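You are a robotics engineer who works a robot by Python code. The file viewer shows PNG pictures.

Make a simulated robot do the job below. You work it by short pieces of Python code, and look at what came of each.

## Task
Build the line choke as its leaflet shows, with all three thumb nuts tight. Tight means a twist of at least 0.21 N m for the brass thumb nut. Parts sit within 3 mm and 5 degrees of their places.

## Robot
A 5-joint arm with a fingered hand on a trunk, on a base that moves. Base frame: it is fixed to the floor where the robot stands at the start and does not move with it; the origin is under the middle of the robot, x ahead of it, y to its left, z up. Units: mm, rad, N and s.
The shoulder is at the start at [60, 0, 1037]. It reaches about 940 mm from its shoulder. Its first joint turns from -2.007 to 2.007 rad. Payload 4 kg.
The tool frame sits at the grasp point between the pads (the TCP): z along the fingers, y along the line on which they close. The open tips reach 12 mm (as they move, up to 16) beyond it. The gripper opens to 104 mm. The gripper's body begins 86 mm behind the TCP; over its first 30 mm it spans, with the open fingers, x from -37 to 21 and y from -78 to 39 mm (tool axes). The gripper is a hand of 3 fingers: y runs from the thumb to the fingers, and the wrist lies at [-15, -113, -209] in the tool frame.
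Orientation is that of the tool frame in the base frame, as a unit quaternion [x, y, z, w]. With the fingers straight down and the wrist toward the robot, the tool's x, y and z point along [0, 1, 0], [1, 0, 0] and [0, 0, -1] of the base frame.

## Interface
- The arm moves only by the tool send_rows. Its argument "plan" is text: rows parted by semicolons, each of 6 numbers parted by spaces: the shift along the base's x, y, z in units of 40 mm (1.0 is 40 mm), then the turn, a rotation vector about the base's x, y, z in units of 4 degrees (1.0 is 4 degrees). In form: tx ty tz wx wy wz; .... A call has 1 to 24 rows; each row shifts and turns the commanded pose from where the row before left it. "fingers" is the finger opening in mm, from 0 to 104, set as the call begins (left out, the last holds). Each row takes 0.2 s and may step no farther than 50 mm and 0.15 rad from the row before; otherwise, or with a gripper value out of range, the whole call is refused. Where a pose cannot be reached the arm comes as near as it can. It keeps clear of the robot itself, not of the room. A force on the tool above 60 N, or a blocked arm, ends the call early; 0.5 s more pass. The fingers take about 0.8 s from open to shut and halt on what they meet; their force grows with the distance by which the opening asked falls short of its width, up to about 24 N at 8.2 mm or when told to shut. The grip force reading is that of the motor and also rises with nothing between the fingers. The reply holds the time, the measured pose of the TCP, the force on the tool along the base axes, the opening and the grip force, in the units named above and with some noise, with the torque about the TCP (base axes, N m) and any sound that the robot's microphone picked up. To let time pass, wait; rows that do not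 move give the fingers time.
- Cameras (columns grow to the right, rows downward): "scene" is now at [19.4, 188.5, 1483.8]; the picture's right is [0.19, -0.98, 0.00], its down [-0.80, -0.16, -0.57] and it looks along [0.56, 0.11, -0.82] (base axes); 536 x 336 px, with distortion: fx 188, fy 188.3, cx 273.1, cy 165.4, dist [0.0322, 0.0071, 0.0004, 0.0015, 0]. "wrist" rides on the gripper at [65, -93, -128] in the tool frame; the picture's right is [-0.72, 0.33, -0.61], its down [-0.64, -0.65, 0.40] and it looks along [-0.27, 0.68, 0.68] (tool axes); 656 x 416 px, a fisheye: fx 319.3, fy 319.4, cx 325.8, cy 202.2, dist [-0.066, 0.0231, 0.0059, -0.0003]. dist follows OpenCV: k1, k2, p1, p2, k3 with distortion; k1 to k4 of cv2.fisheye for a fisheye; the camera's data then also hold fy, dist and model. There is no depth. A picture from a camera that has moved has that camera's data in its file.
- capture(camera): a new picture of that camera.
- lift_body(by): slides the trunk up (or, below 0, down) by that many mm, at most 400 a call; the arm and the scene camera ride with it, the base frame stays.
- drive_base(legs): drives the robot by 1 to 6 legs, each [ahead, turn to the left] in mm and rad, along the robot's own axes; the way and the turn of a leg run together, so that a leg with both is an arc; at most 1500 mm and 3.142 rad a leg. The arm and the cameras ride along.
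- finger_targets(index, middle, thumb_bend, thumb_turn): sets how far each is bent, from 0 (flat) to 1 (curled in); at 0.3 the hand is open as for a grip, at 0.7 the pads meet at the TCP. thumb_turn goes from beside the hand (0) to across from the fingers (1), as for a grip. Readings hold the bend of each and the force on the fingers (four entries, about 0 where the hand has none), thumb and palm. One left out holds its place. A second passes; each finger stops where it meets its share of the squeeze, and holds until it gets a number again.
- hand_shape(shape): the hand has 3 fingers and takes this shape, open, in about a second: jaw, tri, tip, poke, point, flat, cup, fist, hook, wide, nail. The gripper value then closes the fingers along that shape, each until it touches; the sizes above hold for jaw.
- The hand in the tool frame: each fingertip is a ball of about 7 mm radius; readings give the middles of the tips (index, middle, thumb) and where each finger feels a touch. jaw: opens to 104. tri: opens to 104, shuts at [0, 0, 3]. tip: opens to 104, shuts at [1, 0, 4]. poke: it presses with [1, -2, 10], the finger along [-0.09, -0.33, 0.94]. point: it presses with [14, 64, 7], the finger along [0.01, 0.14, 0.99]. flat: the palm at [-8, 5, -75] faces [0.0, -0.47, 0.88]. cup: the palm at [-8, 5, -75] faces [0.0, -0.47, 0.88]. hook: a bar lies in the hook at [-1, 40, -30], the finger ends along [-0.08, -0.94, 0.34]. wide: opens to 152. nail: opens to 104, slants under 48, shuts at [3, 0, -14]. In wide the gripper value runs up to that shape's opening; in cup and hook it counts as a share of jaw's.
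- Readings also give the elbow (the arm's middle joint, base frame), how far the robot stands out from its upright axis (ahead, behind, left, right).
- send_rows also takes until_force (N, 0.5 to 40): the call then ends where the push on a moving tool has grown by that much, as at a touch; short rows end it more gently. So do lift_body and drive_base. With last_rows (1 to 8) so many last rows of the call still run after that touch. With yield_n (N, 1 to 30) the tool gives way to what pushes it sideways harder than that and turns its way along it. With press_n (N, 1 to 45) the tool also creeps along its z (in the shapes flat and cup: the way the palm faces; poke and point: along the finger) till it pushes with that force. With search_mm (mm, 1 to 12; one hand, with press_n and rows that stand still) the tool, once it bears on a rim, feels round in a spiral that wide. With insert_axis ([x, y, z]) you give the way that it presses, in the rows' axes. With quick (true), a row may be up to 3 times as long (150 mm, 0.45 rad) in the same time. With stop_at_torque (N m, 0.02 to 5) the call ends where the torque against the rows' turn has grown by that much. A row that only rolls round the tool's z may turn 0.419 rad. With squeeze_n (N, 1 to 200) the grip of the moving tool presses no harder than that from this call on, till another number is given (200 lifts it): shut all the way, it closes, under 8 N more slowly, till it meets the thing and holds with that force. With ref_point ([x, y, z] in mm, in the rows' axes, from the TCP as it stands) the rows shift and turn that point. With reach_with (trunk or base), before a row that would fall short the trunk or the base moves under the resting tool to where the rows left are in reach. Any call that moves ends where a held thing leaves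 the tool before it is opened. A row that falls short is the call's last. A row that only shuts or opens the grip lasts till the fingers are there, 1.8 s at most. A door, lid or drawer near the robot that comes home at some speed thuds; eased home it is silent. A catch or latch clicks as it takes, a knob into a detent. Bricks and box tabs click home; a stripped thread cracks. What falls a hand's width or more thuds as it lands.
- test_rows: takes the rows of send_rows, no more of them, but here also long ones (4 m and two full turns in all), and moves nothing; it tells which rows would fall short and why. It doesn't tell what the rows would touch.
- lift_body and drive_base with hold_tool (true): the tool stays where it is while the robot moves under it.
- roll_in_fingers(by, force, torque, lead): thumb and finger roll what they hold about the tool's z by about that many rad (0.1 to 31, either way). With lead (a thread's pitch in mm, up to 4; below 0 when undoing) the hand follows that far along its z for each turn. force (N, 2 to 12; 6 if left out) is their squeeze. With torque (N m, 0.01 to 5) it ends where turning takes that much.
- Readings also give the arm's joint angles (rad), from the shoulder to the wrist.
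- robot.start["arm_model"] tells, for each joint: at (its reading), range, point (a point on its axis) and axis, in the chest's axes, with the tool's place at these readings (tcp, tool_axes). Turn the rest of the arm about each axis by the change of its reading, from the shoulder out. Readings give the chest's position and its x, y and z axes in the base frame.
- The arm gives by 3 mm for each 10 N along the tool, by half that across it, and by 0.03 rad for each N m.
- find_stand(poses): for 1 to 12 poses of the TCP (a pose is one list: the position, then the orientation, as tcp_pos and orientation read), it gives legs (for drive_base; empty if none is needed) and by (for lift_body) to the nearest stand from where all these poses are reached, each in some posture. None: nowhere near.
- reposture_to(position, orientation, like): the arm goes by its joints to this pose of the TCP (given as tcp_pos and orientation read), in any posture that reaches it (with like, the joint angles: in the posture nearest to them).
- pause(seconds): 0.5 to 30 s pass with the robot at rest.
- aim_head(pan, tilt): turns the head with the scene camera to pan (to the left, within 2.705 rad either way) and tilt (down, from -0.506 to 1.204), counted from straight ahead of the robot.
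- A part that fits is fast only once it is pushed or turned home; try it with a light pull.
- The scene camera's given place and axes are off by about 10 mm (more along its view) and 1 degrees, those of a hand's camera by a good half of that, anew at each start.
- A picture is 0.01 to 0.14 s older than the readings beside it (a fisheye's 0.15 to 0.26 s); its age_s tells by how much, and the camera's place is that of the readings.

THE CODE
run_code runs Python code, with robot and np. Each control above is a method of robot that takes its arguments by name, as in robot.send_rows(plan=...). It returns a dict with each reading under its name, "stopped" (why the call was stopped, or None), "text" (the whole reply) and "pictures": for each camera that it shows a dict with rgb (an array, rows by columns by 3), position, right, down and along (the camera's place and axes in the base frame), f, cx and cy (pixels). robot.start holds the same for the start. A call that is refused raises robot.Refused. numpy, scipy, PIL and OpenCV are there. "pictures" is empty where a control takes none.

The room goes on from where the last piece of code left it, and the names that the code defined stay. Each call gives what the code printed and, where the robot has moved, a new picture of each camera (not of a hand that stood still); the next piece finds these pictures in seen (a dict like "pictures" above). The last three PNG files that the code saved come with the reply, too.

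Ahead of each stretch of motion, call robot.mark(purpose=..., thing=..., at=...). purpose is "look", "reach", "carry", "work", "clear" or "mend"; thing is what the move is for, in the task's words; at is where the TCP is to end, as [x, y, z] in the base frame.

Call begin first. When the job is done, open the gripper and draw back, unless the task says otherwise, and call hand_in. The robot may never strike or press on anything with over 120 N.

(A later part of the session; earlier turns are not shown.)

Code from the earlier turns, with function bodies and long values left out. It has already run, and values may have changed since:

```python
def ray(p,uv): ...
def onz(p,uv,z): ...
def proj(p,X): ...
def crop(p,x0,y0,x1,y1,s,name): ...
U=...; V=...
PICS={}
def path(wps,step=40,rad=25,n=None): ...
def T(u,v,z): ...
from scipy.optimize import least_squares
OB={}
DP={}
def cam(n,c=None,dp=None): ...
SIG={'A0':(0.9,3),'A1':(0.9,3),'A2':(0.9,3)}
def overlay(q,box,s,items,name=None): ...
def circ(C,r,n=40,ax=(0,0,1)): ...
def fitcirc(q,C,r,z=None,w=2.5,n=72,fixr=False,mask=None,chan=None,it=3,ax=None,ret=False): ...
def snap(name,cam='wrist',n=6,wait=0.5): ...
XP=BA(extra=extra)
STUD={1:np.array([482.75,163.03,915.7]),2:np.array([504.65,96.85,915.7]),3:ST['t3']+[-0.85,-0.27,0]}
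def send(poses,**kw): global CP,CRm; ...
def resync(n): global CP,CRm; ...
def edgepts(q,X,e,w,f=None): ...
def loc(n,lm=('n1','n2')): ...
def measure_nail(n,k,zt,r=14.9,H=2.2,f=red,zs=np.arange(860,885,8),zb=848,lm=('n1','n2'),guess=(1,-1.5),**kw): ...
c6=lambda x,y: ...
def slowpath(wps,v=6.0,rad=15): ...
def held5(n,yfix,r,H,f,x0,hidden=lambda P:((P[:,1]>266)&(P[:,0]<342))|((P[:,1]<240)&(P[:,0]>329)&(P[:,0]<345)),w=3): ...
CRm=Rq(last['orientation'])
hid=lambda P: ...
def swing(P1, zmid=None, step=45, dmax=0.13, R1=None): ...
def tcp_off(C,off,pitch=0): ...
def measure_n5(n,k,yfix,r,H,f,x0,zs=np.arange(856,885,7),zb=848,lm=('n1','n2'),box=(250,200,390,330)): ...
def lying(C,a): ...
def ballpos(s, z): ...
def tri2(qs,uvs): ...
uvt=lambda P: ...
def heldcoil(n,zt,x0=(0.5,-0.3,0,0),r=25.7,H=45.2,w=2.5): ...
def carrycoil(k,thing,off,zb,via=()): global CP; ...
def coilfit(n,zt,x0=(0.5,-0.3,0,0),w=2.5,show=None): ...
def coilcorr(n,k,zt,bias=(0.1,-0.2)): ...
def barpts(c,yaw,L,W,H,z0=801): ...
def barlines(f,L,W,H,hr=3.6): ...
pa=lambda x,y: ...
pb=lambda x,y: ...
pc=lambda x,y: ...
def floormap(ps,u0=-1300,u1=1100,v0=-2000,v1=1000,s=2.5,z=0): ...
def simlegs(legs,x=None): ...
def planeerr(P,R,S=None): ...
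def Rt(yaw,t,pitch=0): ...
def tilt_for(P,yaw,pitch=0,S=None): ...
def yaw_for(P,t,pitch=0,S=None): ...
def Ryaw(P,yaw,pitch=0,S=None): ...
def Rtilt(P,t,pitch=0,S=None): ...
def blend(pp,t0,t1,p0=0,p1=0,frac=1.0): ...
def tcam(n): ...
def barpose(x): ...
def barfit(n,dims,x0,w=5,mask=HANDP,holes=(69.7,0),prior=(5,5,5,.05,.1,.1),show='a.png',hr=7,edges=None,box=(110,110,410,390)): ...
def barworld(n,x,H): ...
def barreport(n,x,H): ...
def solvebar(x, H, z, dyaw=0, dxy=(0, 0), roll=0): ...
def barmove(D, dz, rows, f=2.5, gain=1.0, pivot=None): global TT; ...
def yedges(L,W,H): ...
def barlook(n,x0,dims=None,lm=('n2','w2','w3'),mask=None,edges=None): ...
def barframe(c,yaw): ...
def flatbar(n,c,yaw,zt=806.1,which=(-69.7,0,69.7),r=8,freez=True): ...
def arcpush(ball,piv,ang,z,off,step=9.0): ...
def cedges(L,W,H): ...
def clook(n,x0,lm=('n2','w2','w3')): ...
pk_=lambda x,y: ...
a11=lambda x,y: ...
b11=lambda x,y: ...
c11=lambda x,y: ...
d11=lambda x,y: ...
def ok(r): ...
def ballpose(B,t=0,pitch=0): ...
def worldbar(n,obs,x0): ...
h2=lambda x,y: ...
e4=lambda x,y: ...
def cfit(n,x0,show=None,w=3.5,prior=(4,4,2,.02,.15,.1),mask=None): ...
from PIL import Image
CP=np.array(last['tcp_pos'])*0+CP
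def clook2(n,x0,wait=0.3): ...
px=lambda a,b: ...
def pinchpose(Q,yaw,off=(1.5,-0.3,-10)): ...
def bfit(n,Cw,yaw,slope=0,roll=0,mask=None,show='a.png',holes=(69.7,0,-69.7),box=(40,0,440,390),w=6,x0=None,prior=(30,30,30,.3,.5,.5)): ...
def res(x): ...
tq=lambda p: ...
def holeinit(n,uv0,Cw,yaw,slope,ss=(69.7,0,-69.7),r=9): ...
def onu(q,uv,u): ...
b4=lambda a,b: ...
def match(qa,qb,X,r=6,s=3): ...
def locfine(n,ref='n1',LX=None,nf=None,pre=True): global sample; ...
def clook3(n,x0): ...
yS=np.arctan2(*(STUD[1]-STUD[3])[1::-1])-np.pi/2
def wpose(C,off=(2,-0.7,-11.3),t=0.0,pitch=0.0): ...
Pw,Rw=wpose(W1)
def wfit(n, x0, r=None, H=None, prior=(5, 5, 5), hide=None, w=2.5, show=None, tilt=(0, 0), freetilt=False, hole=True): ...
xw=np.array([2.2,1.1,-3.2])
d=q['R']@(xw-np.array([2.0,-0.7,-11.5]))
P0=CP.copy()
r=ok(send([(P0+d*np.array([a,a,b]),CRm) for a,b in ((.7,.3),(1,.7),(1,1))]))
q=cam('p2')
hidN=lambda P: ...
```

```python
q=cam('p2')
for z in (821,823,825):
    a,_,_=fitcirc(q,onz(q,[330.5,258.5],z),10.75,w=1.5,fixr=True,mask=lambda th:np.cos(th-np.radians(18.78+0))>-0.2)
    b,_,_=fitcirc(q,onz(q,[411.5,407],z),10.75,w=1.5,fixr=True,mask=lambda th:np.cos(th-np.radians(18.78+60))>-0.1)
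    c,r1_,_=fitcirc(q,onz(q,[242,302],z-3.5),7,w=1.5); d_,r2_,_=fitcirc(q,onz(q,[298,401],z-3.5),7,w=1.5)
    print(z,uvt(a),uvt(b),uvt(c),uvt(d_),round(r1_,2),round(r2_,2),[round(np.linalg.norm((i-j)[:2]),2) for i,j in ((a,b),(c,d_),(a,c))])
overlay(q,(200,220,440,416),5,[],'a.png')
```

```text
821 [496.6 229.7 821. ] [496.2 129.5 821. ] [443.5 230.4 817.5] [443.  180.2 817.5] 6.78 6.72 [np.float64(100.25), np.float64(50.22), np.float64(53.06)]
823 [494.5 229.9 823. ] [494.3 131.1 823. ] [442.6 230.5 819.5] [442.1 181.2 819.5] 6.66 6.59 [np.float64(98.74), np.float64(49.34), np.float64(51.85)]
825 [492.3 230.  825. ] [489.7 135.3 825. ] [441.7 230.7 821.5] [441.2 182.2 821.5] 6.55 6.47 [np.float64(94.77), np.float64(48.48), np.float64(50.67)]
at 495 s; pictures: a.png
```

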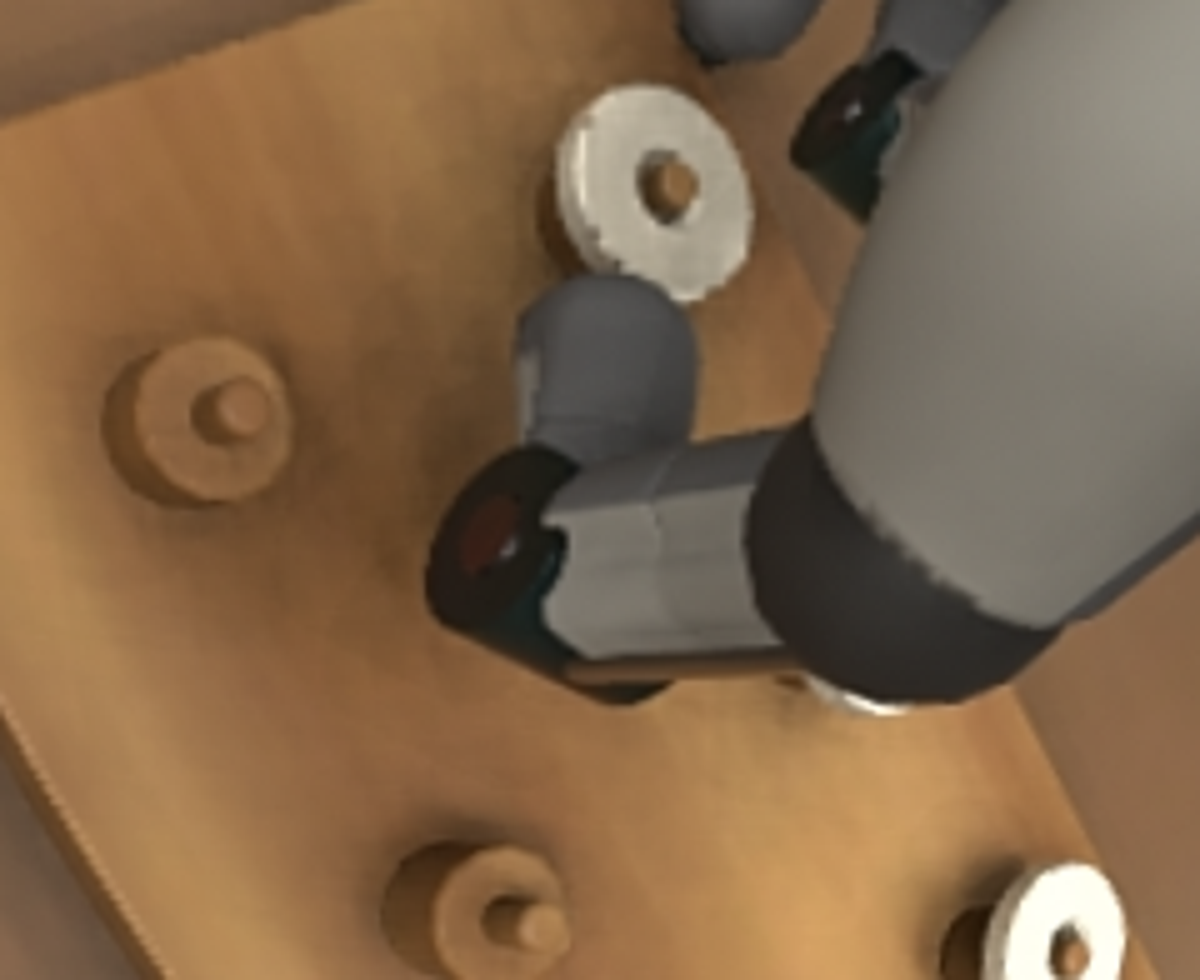

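```python
Pc=CP+CRm@np.array([-1.1,-0.2,0.9])
r=ok(send([(Pc,CRm)]*7,fingers=13,squeeze_n=7)); print(r.get('touch'),r['fingertips'])
snap('p3'); DP['p3']=np.zeros(6); q=cam('p3')
hidN=lambda P:((P[:,1]>262)&(P[:,0]<345))|((P[:,1]<244)&(P[:,0]>331))
for zf in (-1,0,1):
    x,N=wfit('p3',np.array([1.7,-1,-11.5+zf]),prior=(5,5,.01),hide=hidN,show='a.png',r=10.73,H=3.7,freetilt=True); print('   world',uvt(q['P']+q['R']@x[:3]))
```

```text
t 496.5 stop None tcp [396.9, 376.7, 811.8] z [ 0.003 -0.003 -1.   ] F [0.1, -0.9, 1.9] T [0.0, 0.03, 0.01] w 16.2 gf 7.3 [6.3, 0.0, 0.0, 0.0, 6.6, 0.1]
    ['mean force: [0.17, 0.0, 0.77]', 'touch: [[-0.3, 10.7, -9.6], -, [2.3, -11.1, -9.4]]', "joints allow a turn about the tool's z of: [0.0, 0.0]"]
[[-0.3, 10.7, -9.6], None, [2.3, -11.1, -9.4]] [[2.4, 14.5, -12.9], [-8.0, -3.7, -52.1], [3.2, -16.3, -14.8]]
p3 washer [  3.1   -2.51 -12.5   10.73   3.7 ] tilt [-1.   0.3] res 0.09 65
   world [493.7 230.5 824.5]
p3 washer [  2.69  -1.65 -11.5   10.73   3.7 ] tilt [0.2 0.4] res 0.08 66
   world [494.7 230.6 823.5]
p3 washer [  2.29  -0.77 -10.5   10.73   3.7 ] tilt [1.3 0.5] res 0.08 66
   world [495.7 230.7 822.5]
at 496 s; pictures: scene, wrist, a.png
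```

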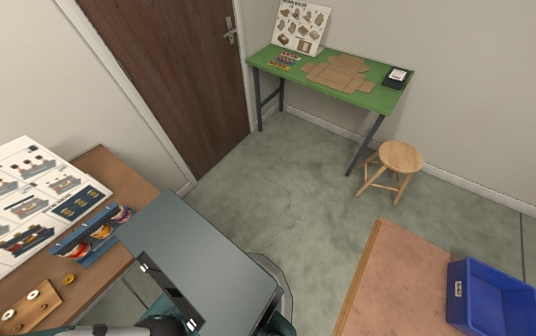

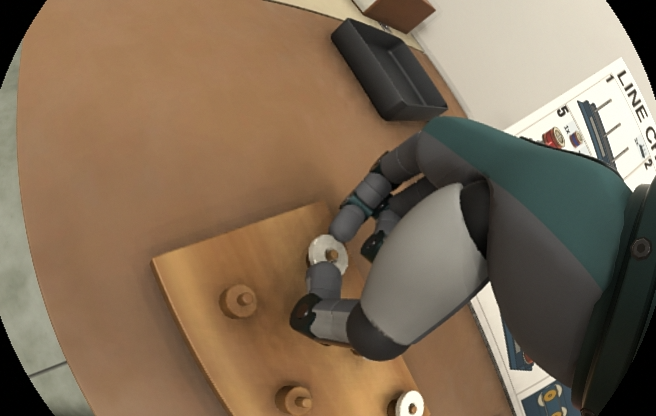

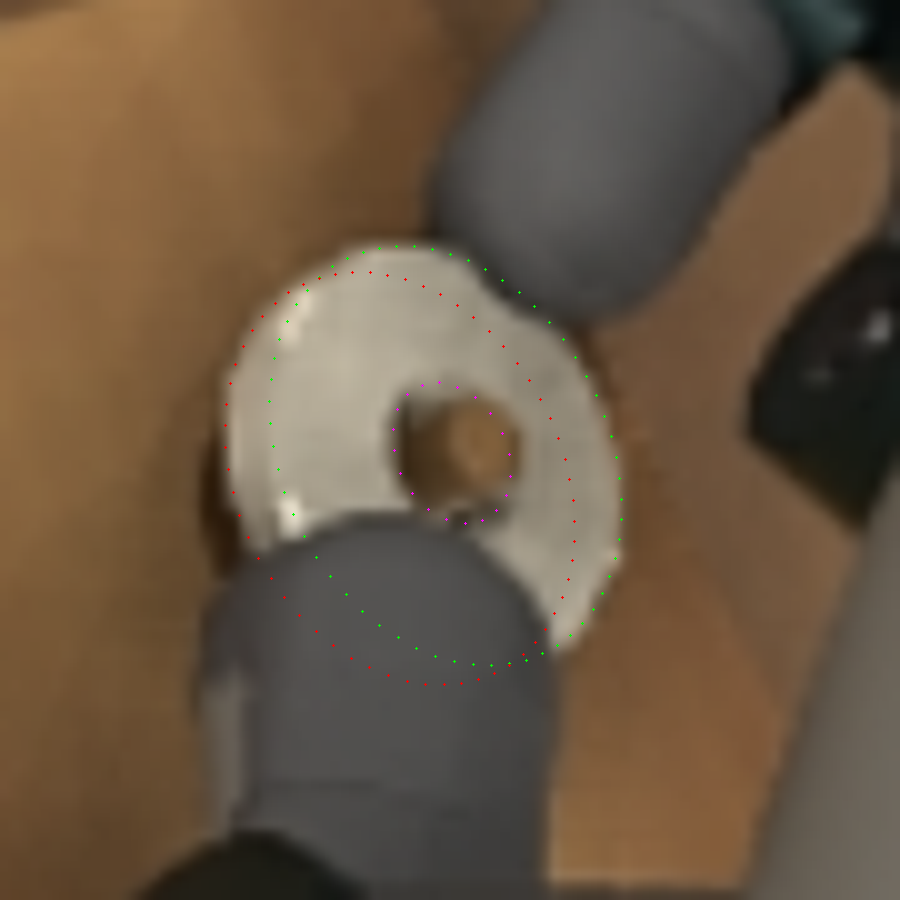

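```python
robot.mark(purpose='carry',thing='white washer',at=(STUD[3]+[0,0,-4]).round().tolist())
P0=CP.copy()
r=ok(send([(P0+[0,0,z],CRm) for z in (2,6,12,19,25)])); print(r.get('touch'),r['fingertips'])
snap('p4',n=4,wait=0.3); DP['p4']=np.zeros(6); q=cam('p4')
for zf in (0,1,2):
    x,N=wfit('p4',np.array([2.3,-1,-11.5+zf]),prior=(5,5,.01),hide=hidN,show='a.png',r=10.73,H=3.7,freetilt=True)
```

```text
t 497.9 stop None tcp [398.2, 377.0, 835.5] z [ 0.003 -0.003 -1.   ] F [0.0, 0.0, 0.0] T [0.01, 0.02, 0.0] w 15.0 gf 6.0 [6.4, 0.1, 0.1, 0.1, 6.6, 0.0]
    ['touch: [[0.5, 10.2, -8.6], -, [0.2, -11.4, -8.5]]', "joints allow a turn about the tool's z of: [0.0, 0.0]"]
[[0.5, 10.2, -8.6], None, [0.2, -11.4, -8.5]] [[2.4, 14.5, -12.9], [-8.8, -3.1, -57.9], [3.2, -16.3, -14.8]]
p4 washer [  3.37  -2.38 -11.5   10.73   3.7 ] tilt [ 0.7 -0.4] res 0.06 64
p4 washer [  2.98  -1.48 -10.5   10.73   3.7 ] tilt [2.2 0.3] res 0.06 65
p4 washer [ 2.58 -0.61 -9.5  10.73  3.7 ] tilt [3.3 0.3] res 0.06 65
at 498 s; pictures: scene, wrist, a.png
```

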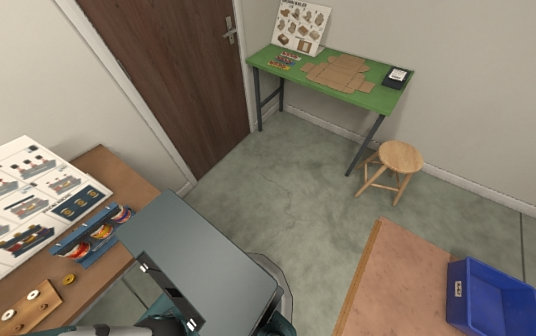

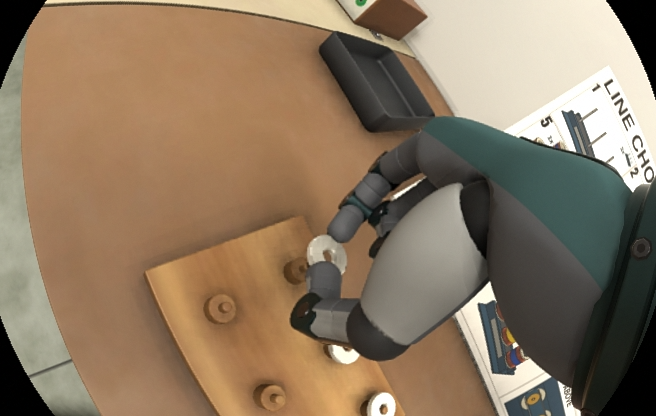

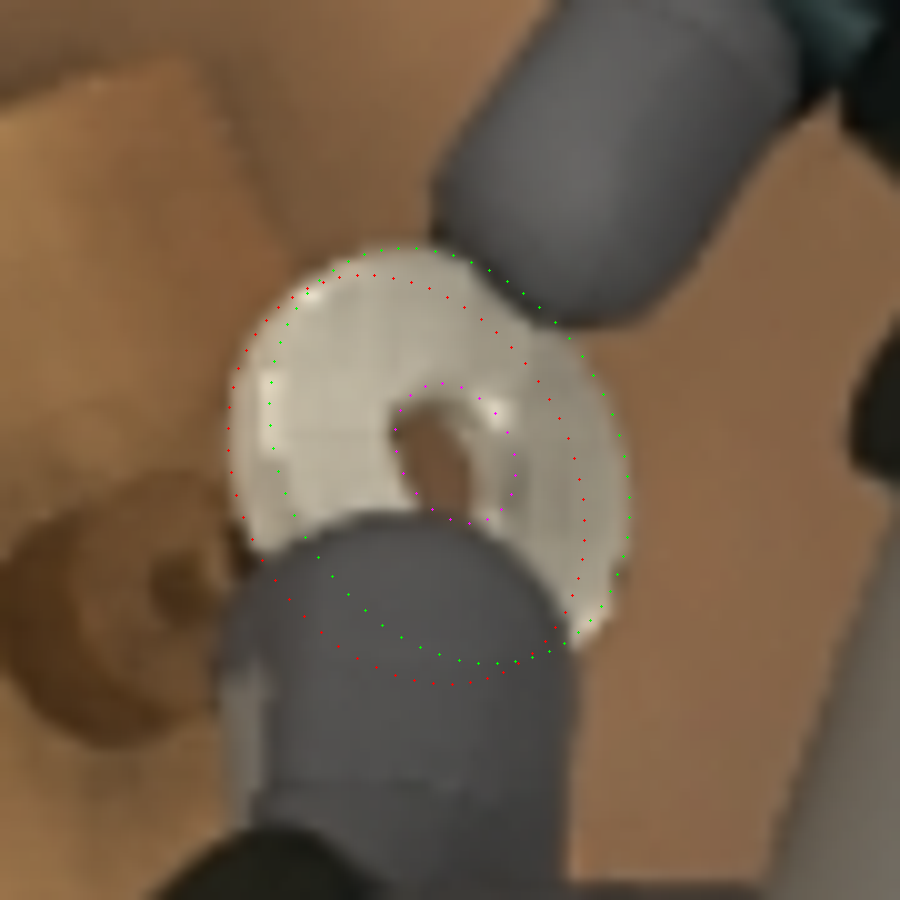

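```python
WB=np.array([2.75,-1.1,-10.05+3.7])   # washer bottom centre in the tool frame
def over(k,h,off,t=0.0,pitch=0.0):
    P=STUD[k].copy()
    for _ in range(3): R=Rtilt(P,t,pitch); P=STUD[k]+[0,0,h]-R@off
    return P,R
Pa,Ra=over(3,22,WB); print(uvt(Pa))
pp=slowpath([T(498,170,900),T(503,70,935),T(509,-100,936),Pa],v=19.5,rad=50); print(len(pp),[uvt(p).tolist() for p in pp[::3]])
r=ok(send([(p,Rtilt(p,0)) for p in pp])); print(r.get('touch'),r['fingertips'])
SIG['p5']=(1.5,4.0); q=loc('p5',('n2','w2','w3')); print(uvt(q['P']))
x,N=wfit('p5',np.array([2.75,-1.1,-10.05]),prior=(5,.01,5),hide=hidN,r=10.73,H=3.7,freetilt=True)
overlay(q,(260,210,370,320),9,[(circ(STUD[3],2.05,20),(255,0,0)),(circ(STUD[3]-[0,0,13.8],3,20),(255,0,0))],'a.png')
```

```text
[ 509.1 -144.2  932.7]
23 [[498.2, 224.3, 840.5], [498.1, 188.9, 878.2], [499.5, 140.5, 909.4], [502.1, 85.7, 927.6], [504.5, 28.5, 935.1], [506.5, -29.4, 935.6], [508.4, -87.2, 935.6], [509.1, -138.8, 933.1]]
t 502.9 stop None tcp [528.8, 27.8, 933.6] z [ 0.005 -0.004 -1.   ] F [0.5, -0.5, -0.3] T [0.05, -0.02, 0.03] w 14.9 gf 5.5 [6.3, 0.0, 0.0, 0.1, 6.4, 0.0]
    ['touch: [[0.7, 10.4, -6.8], -, [-0.4, -10.5, -8.2]]', "joints allow a turn about the tool's z of: [0.0, 0.0]"]
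[[0.7, 10.4, -6.8], None, [-0.4, -10.5, -8.2]] [[2.4, 14.5, -12.9], [-8.8, -3.1, -57.9], [1.9, -16.7, -15.1]]
p5 44 dp [-0.788  1.116  0.41   1.262 -0.144  0.663] rms 0.11174534251020662
[ 509.3 -142.3  933.8]
p5 washer [ 2.55 -1.1  -9.56 10.73  3.7 ] tilt [10.4 -2.9] res 0.11 54
at 503 s; pictures: scene, wrist, a.png
```

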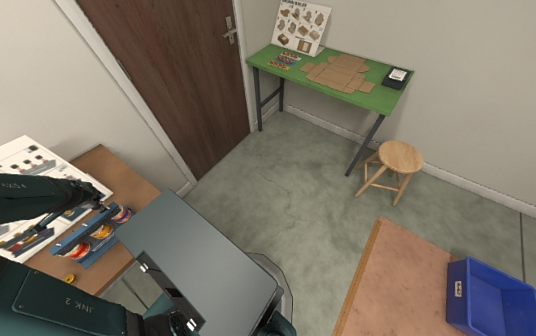

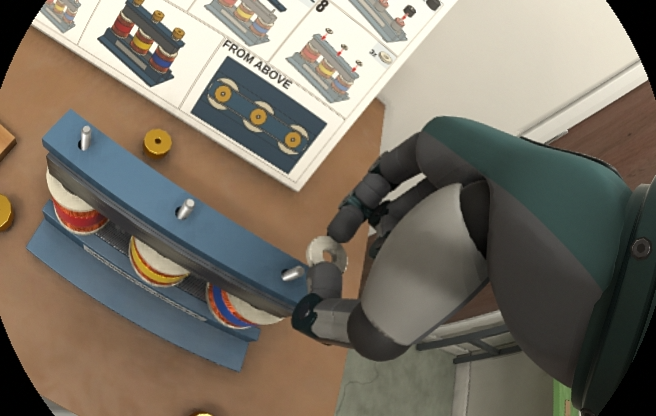

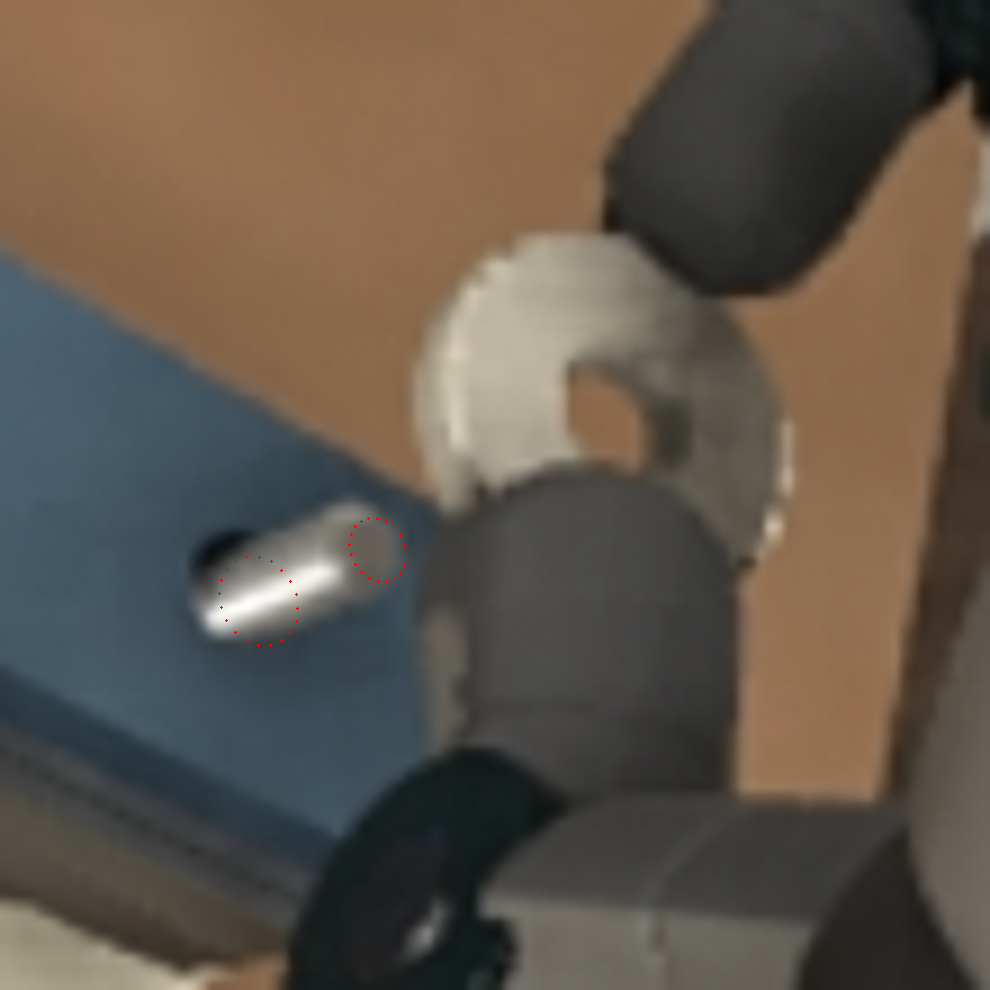

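```python
q=cam('p5'); ims=[]
for k in (1,2,3):
    c=proj(q,STUD[k]-[0,0,7]).round().astype(int); box=(c[0]-18,c[1]-18,c[0]+18,c[1]+18); print(box)
    ims.append(overlay(q,box,14,[(circ(STUD[k],2.05,20),(255,0,0)),(circ(STUD[k]-[0,0,13.8],3,20),(255,0,0))]))
Image.fromarray(np.hstack(ims)).save('a.png')
x_,BW2,_,_=bfit('p5',np.r_[STUD[2][:2],902.5],yS,w=4,prior=(5,5,5,.03,.1,.1),box=(10,90,360,380),holes=(),show='b.png')
```

```text
(np.int64(67), np.int64(120), np.int64(103), np.int64(156))
(np.int64(169), np.int64(191), np.int64(205), np.int64(227))
(np.int64(277), np.int64(256), np.int64(313), np.int64(292))
bar [ 69.89 -13.17  28.66] rot deg [-0.49  0.41 -9.56] res 0.11 [90, 86, 12, 87, 0] []
[[508.2, 22.4, 900.8], [508.1, -71.3, 900.7], [508.0, -165.0, 900.6]] yaw -0.06 slope 0.05 roll 0.7
at 503 s; pictures: a.png, b.png
```

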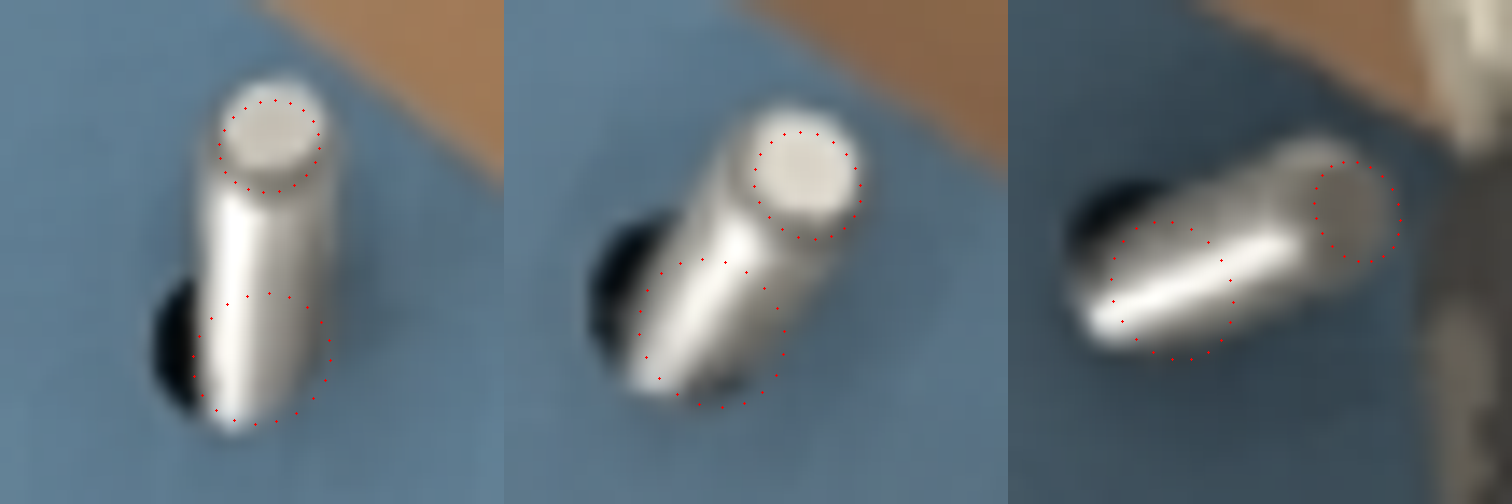

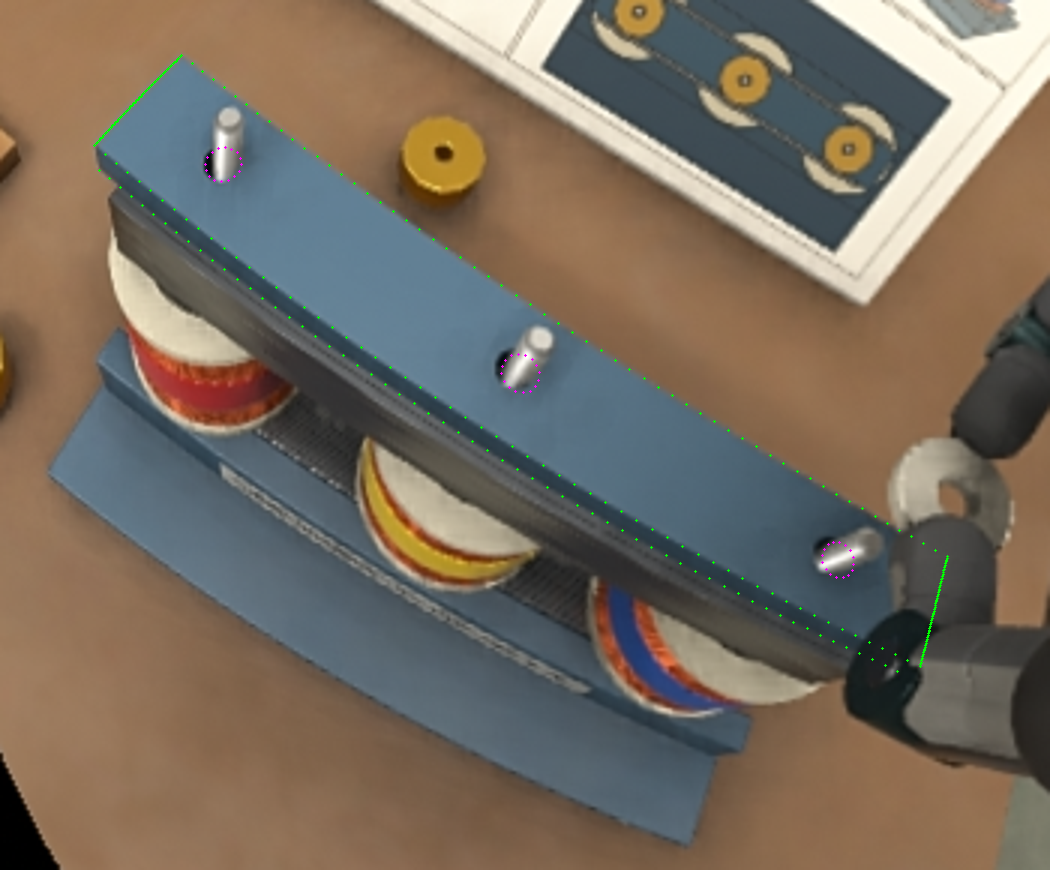

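```python
q=cam('p5'); uvs=[[86.0,128.3],[190.0,202.1],[300.2,270.1]]
def rowfit(q,uvs,ks=(1,2,3)):
    def pts(x): a=np.array([-np.sin(x[3]),np.cos(x[3]),0]); return {k:x[:3]+a*69.7*(2-k) for k in (1,2,3)}
    s=least_squares(lambda x:np.concatenate([proj(q,pts(x)[k])-uv for k,uv in zip(ks,uvs)]),np.r_[STUD[2],yS]); S=pts(s.x); print([uvt(S[k]).tolist() for k in S],s.fun.round(2)); return S
S5=rowfit(q,uvs)
x,N=wfit('p5',np.array([2.75,-1.0,-10.05]),prior=(5,.01,5),hide=hidN,r=10.73,H=3.7,freetilt=True,show='a.png'); print(N)
Wb=q['P']+q['R']@(x[:3]-N*3.7); print(uvt(S5[3]-Wb))
```

```text
[[510.1, -1.3, 916.8], [509.4, -71.0, 916.8], [508.7, -140.7, 916.8]] [ 0.22 -0.07 -0.4   0.22  0.23 -0.15]
p5 washer [ 2.56 -1.   -9.51 10.73  3.7 ] tilt [11.  -2.3] res 0.12 54
[ 0.184 -0.034 -0.982]
[ -0.   -0.4 -22.8]
at 503 s; pictures: a.png
```

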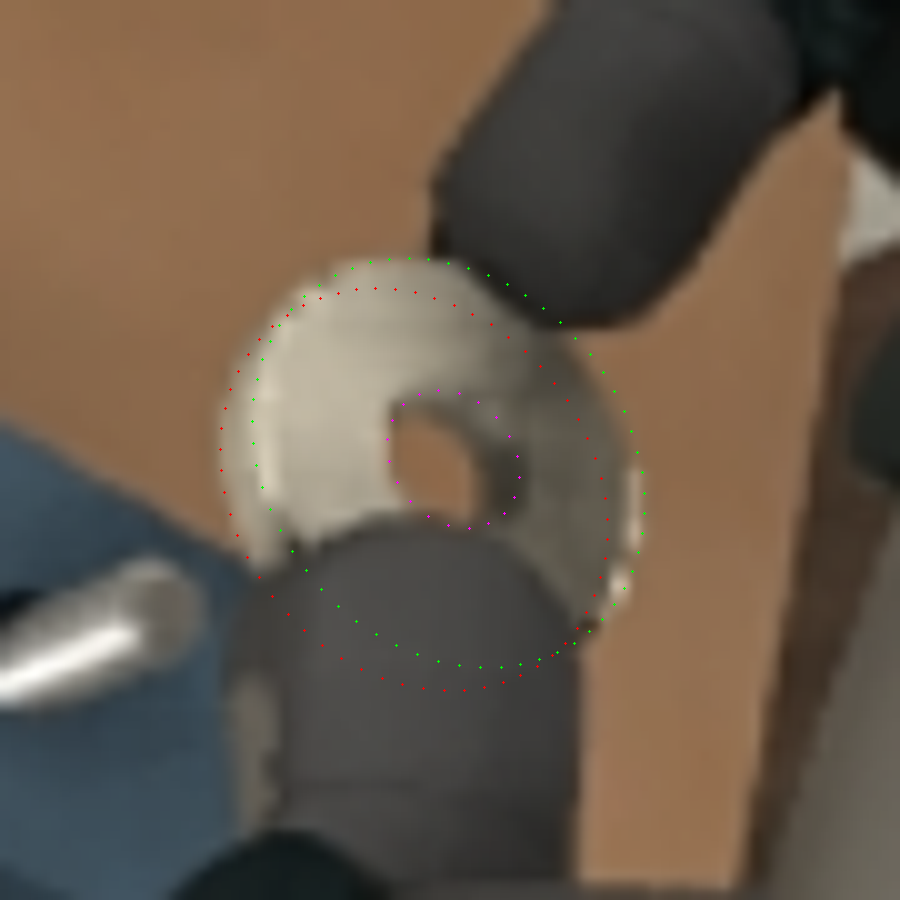

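```python
def mkref(n,near):
    q=cam(n); far=[q['position']+ray(q,OB[k][n])*np.linalg.norm(XP[k]-q['position']) for k in OB if n in OB[k] and k in XP]
    return dict(ref=n,LX=list(near)+far,nf=len(near))
q=cam('p5'); b3=lambda a,b:np.array([10+(a+.5)/3-.5,90+(b+.5)/3-.5])
near=[S5[1],S5[2],S5[1]-[0,0,14],S5[2]-[0,0,14],onz(q,b3(182,57),903),onz(q,b3(96,146),903),onz(q,b3(50,470),807),onz(q,b3(690,843),807),onz(q,b3(745,718),826),onz(q,b3(100,355),826),onz(q,b3(443,152),815.4),onz(q,b3(540,552),874),onz(q,b3(368,440),874),onz(q,b3(600,580),874),onz(q,b3(292,390),874)]
REF5=mkref('p5',near)
d=S5[3]-Wb; P0=CP.copy()
r=ok(send([(P0+d*[a,a,0]+[0,0,-z],CRm) for a,z in ((.5,3),(1,9),(1,15),(1,19),(1,20.2))])); print(r.get('touch'))
def wlook(n,k,S,REF,x0,tilt,lm=('n2','w2','w3')):
    SIG[n]=(1.5,4.0); q=loc(n,lm); locfine(n,**REF); q=cam(n)
    x,N=wfit(n,np.array(x0[:3]),prior=(5,.01,5),hide=hidN,r=10.73,H=3.7,freetilt=True,tilt=tilt)
    Wb=q['P']+q['R']@(x[:3]-N*3.7); Wm=q['P']+q['R']@(x[:3]-N*1.85); print('to go bottom',uvt(S[k]-Wb),'mid',uvt(S[k]-Wm),'P-CP',uvt(q['P']-CP))
    overlay(q,(270,205,380,315),9,[(circ(S[k],2.05,20),(255,0,0)),(circ(S[k]-[0,0,14.5],3,20),(255,0,0)),(circ(q['P']+q['R']@x[:3],10.73,50,q['R']@N),(0,255,0))],'a.png')
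    return x,S[k]-(Wb+Wm)/2
x,d=wlook('p6',3,S5,REF5,x,x[5:7])
```

```text
t 504.1 stop None tcp [528.5, 27.9, 912.5] z [ 0.005 -0.004 -1.   ] F [-0.9, 0.2, 0.8] T [0.01, 0.0, 0.01] w 14.9 gf 4.9 [6.3, 0.0, 0.1, 0.0, 6.4, 0.0]
    ['touch: [[-0.6, 9.4, -8.4], -, [0.3, -11.0, -8.1]]', "joints allow a turn about the tool's z of: [0.0, 0.0]"]
[[-0.6, 9.4, -8.4], None, [0.3, -11.0, -8.1]]
p6 33 dp [-0.031 -0.119  0.214 -1.232 -0.446  0.183] rms 0.13166562263991907
p6 good 14 41 shift [ 0.2 -0.1  0. ] rms near 0.48 far 1.14
p6 washer [ 2.88 -1.   -9.74 10.73  3.7 ] tilt [12.4  0.4] res 0.11 58
to go bottom [-0.2  0.4 -2.3] mid [-0.2  0.  -4.1] P-CP [0.5 1.3 0.5]
at 504 s; pictures: scene, wrist, a.png
```

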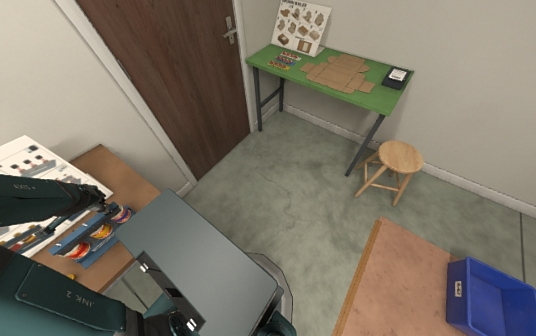

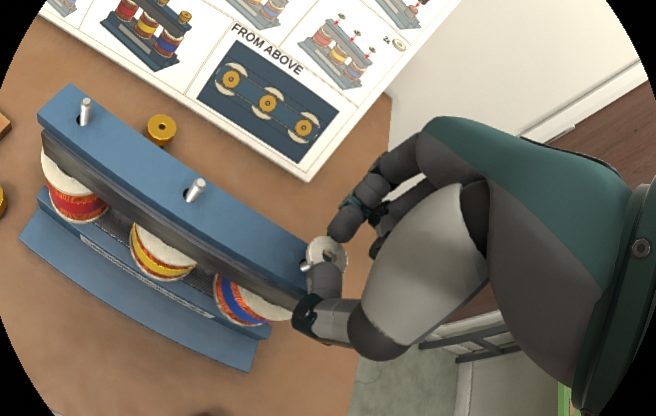

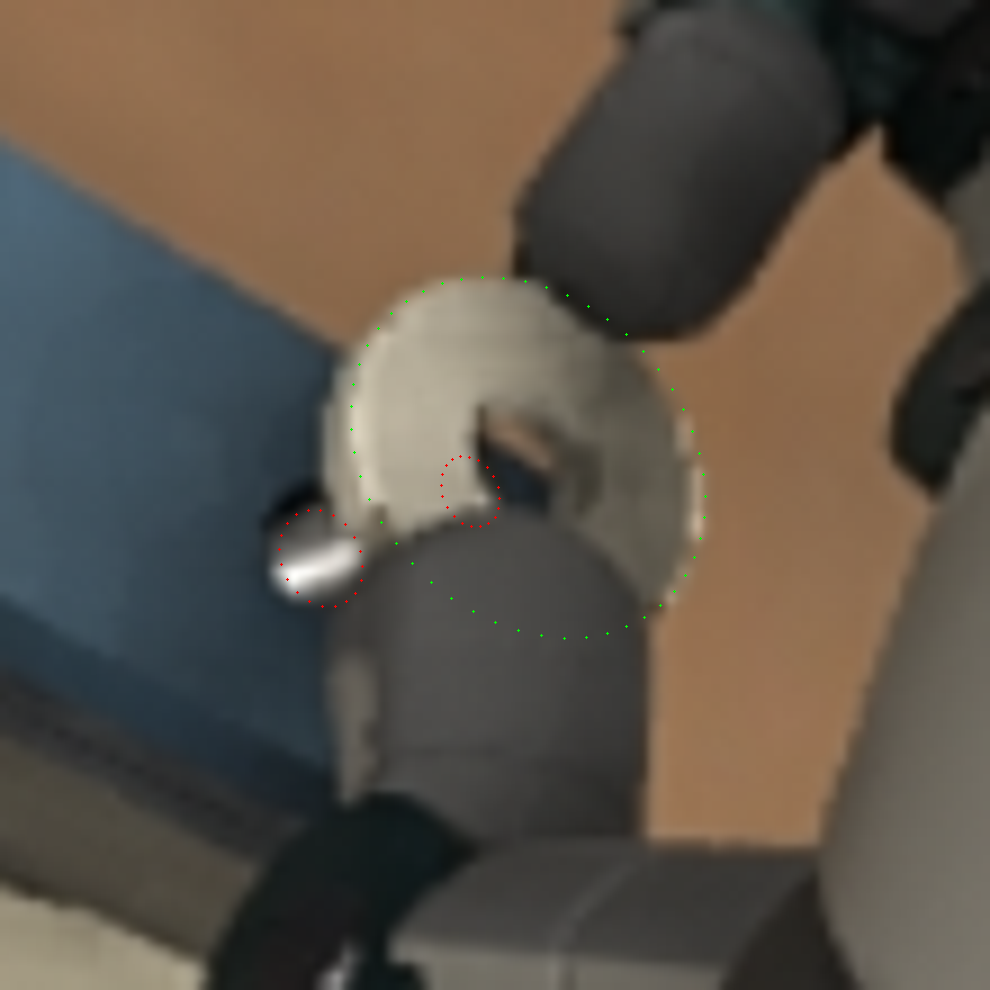

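```python
P0=CP+d*[1,1,0]
r=send([(P0+[0,0,-z],CRm) for z in (1.5,3.5,5.5,7)]); print(r.get('touch'),r['fingertips'])
snap('p7',n=3,wait=0.3); crop(PICS['p7'],270,205,380,315,9,'a.png')
```

```text
t 505.2 stop None tcp [528.4, 27.9, 904.4] z [ 0.005 -0.004 -1.   ] F [-0.4, 0.0, -0.2] T [-0.01, 0.02, 0.01] w 14.9 gf 5.6 [6.3, 0.0, 0.1, 0.1, 6.2, 0.0]
    ['touch: [[1.2, 10.3, -8.3], -, [-0.1, -10.4, -8.6]]', "joints allow a turn about the tool's z of: [0.0, 0.0]"]
[[1.2, 10.3, -8.3], None, [-0.1, -10.4, -8.6]] [[2.4, 14.5, -12.9], [-8.8, -3.1, -57.9], [1.9, -16.7, -15.1]]
at 505 s; pictures: scene, wrist, a.png
```

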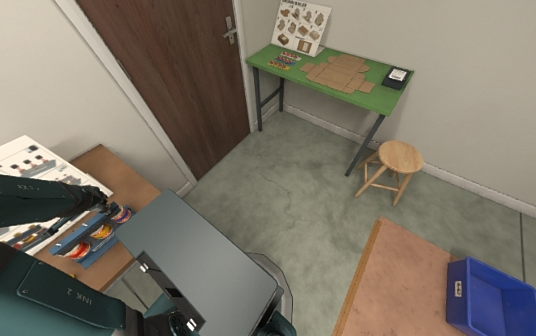

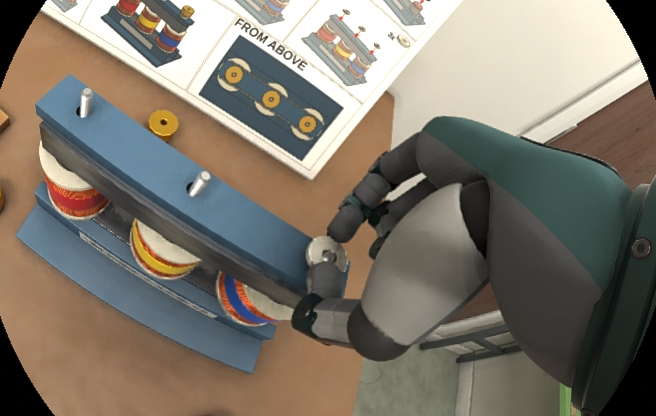

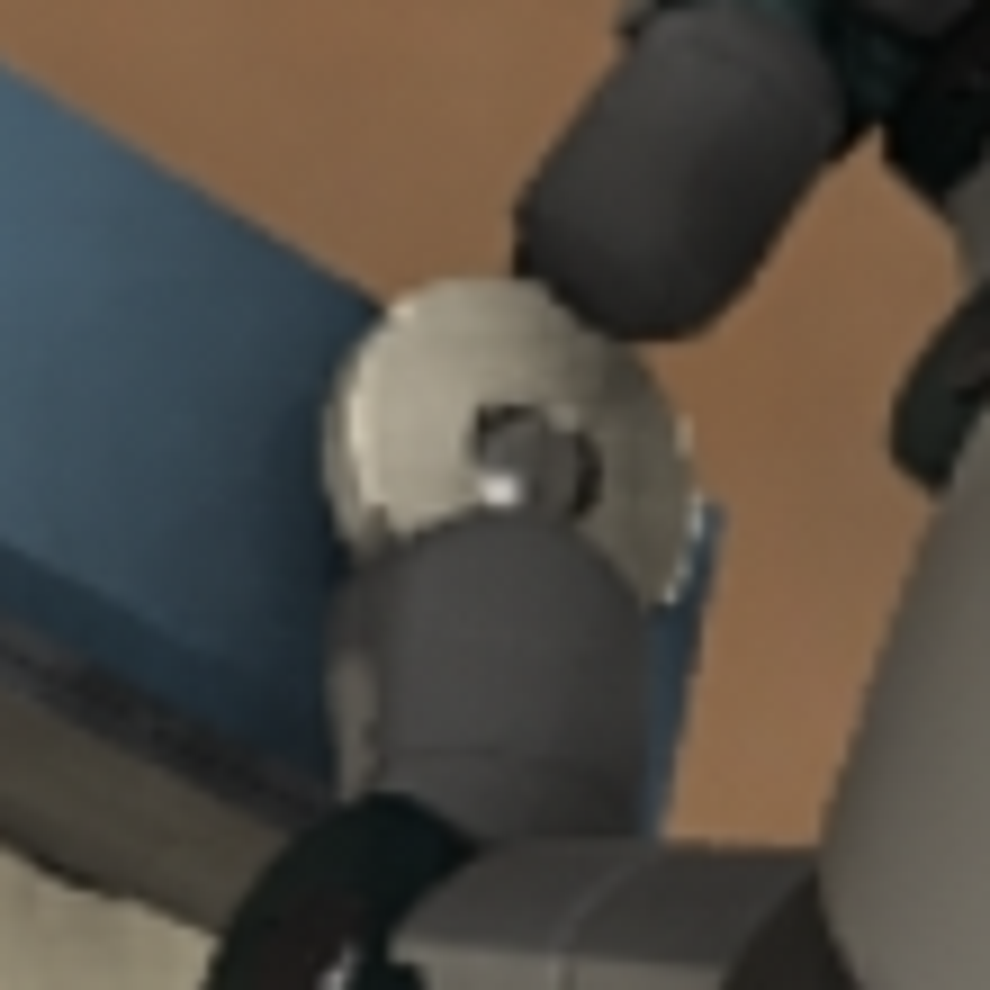

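```python
P0=CP.copy()
r=send([(P0+[0,0,-z],CRm) for z in (2.5,5.5,7.3)]); print(r.get('touch'))
robot.mark(purpose='clear',thing='white washer',at=(CP+[0,0,25]).round().tolist())
P0=CP.copy()
r=send([(P0+[0,0,z],CRm) for z in (0,0,0,4,13,22)],fingers=31)
snap('p8',n=3,wait=0.3); crop(PICS['p8'],250,205,380,335,8,'a.png')
```

```text
t 506.1 stop None tcp [528.0, 27.8, 898.6] z [ 0.005 -0.004 -1.   ] F [0.1, 0.0, 0.5] T [0.03, 0.0, 0.03] w 14.9 gf 5.7 [6.7, 0.0, 0.0, 0.1, 7.0, 0.1]
    ['touch: [[-0.4, 9.9, -8.1], -, [0.8, -10.5, -8.1]]', "joints allow a turn about the tool's z of: [0.0, 0.0]"]
[[-0.4, 9.9, -8.1], None, [0.8, -10.5, -8.1]]
t 508.3 stop None tcp [528.8, 28.0, 921.8] z [ 0.007 -0.004 -1.   ] F [1.1, 0.8, -0.2] T [-0.02, 0.0, -0.01] w 31.7 gf 0.0 [0.1, 0.0, 0.0, 0.0, 0.0, 0.0]
    ["joints allow a turn about the tool's z of: [0.0, 0.0]"]
at 508 s; pictures: scene, wrist, a.png
```

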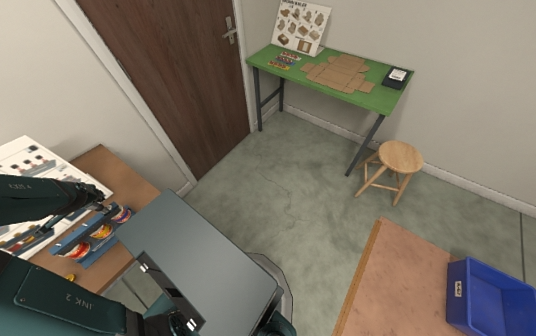

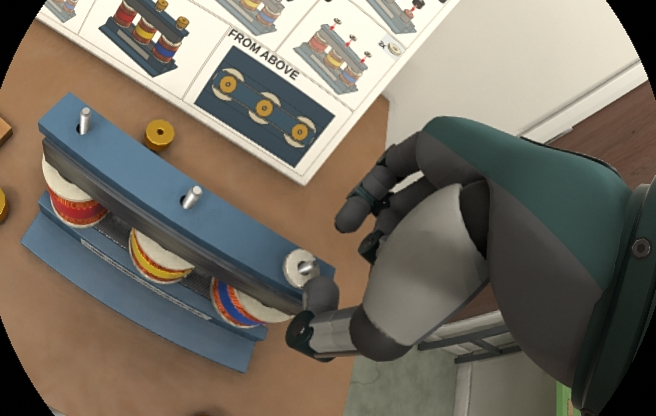

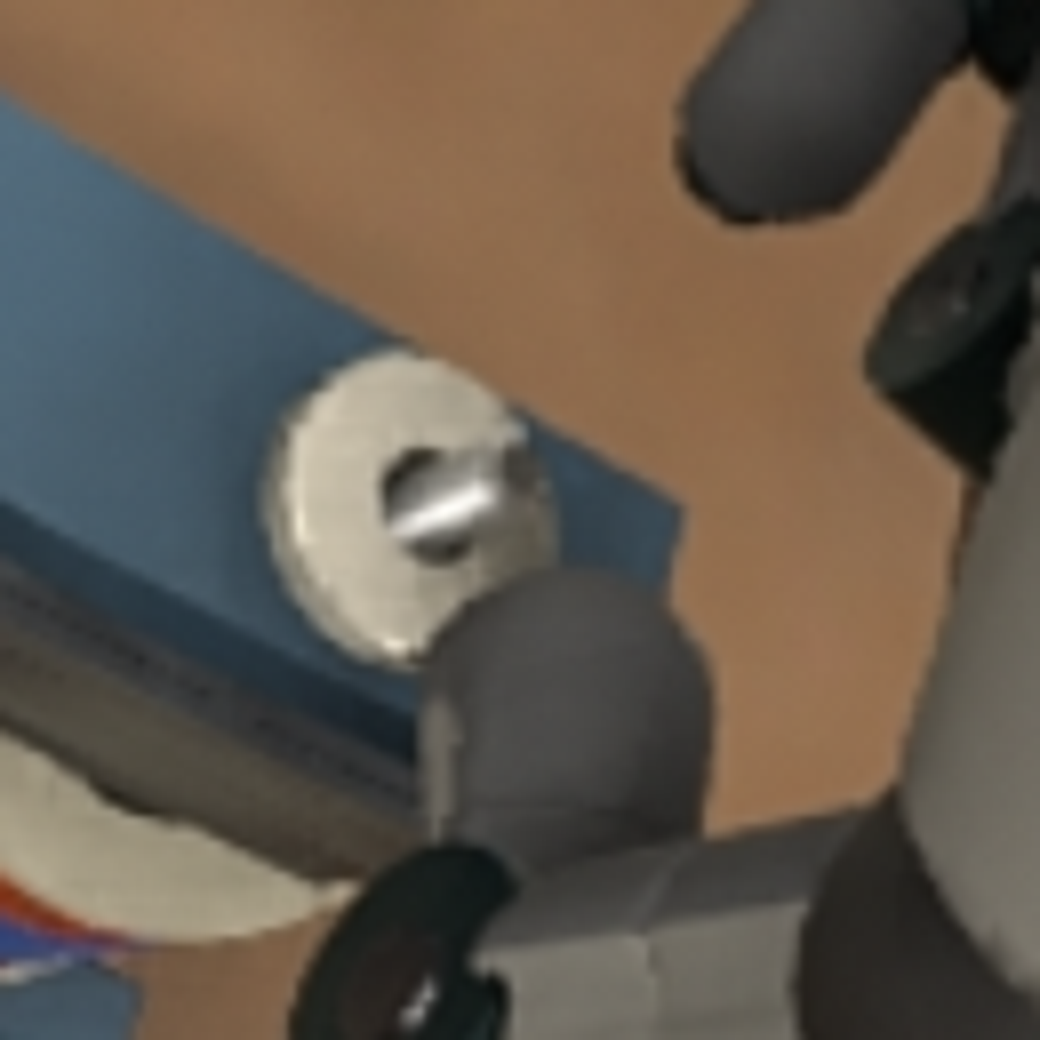

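```python
Pw,Rw=wpose(XP['w2']+V*0.5+U*0.6,off=(1.3,-0.9,-11.3)); print(uvt(Pw))
robot.mark(purpose='reach',thing='white washer',at=Pw.round().tolist())
pp=path([T(506,-110,932),T(500,50,930),Pw+[0,0,40],Pw+[0,0,8]],step=36,rad=35); print([uvt(p).tolist() for p in pp])
r=ok(send([(p,Rtilt(p,0)) for p in pp]))
snap('q0'); DP['q0']=np.zeros(6); q=cam('q0'); print(uvt(q['P']))
x,N=wfit('q0',q['R'].T@(XP['w2']-q['P']),prior=(5,5,5),hide=lambda P:(P[:,1]>274)&(P[:,0]<340),show='a.png',r=10.73,H=3.7); print('world',uvt(q['P']+q['R']@x[:3]))
```

```text
[496.2 179.2 811.7]
[[507.5, -127.7, 925.9], [505.4, -92.7, 931.3], [504.0, -57.1, 931.3], [502.7, -21.5, 930.9], [501.3, 14.0, 930.4], [500.1, 49.2, 925.4], [499.1, 81.5, 910.9], [498.2, 112.0, 892.5], [497.3, 142.4, 874.0], [496.4, 171.0, 853.0], [496.2, 179.2, 831.6], [496.2, 179.2, 819.7]]
t 511.1 stop None tcp [413.1, 327.4, 818.3] z [ 0.002 -0.005 -1.   ] F [1.1, 0.7, 0.4] T [0.0, 0.03, 0.02] w 31.7 gf 0.0 [0.0, 0.0, 0.1, 0.1, 0.0, 0.0]
    ["joints allow a turn about the tool's z of: [0.0, 0.0]"]
[496.7 178.1 818.8]
q0 washer [ 2.73  0.7   1.49 10.73  3.7 ] tilt [-0.  0.] res 0.12 91
world [496.2 180.9 817.3]
at 511 s; pictures: scene, wrist, a.png
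```

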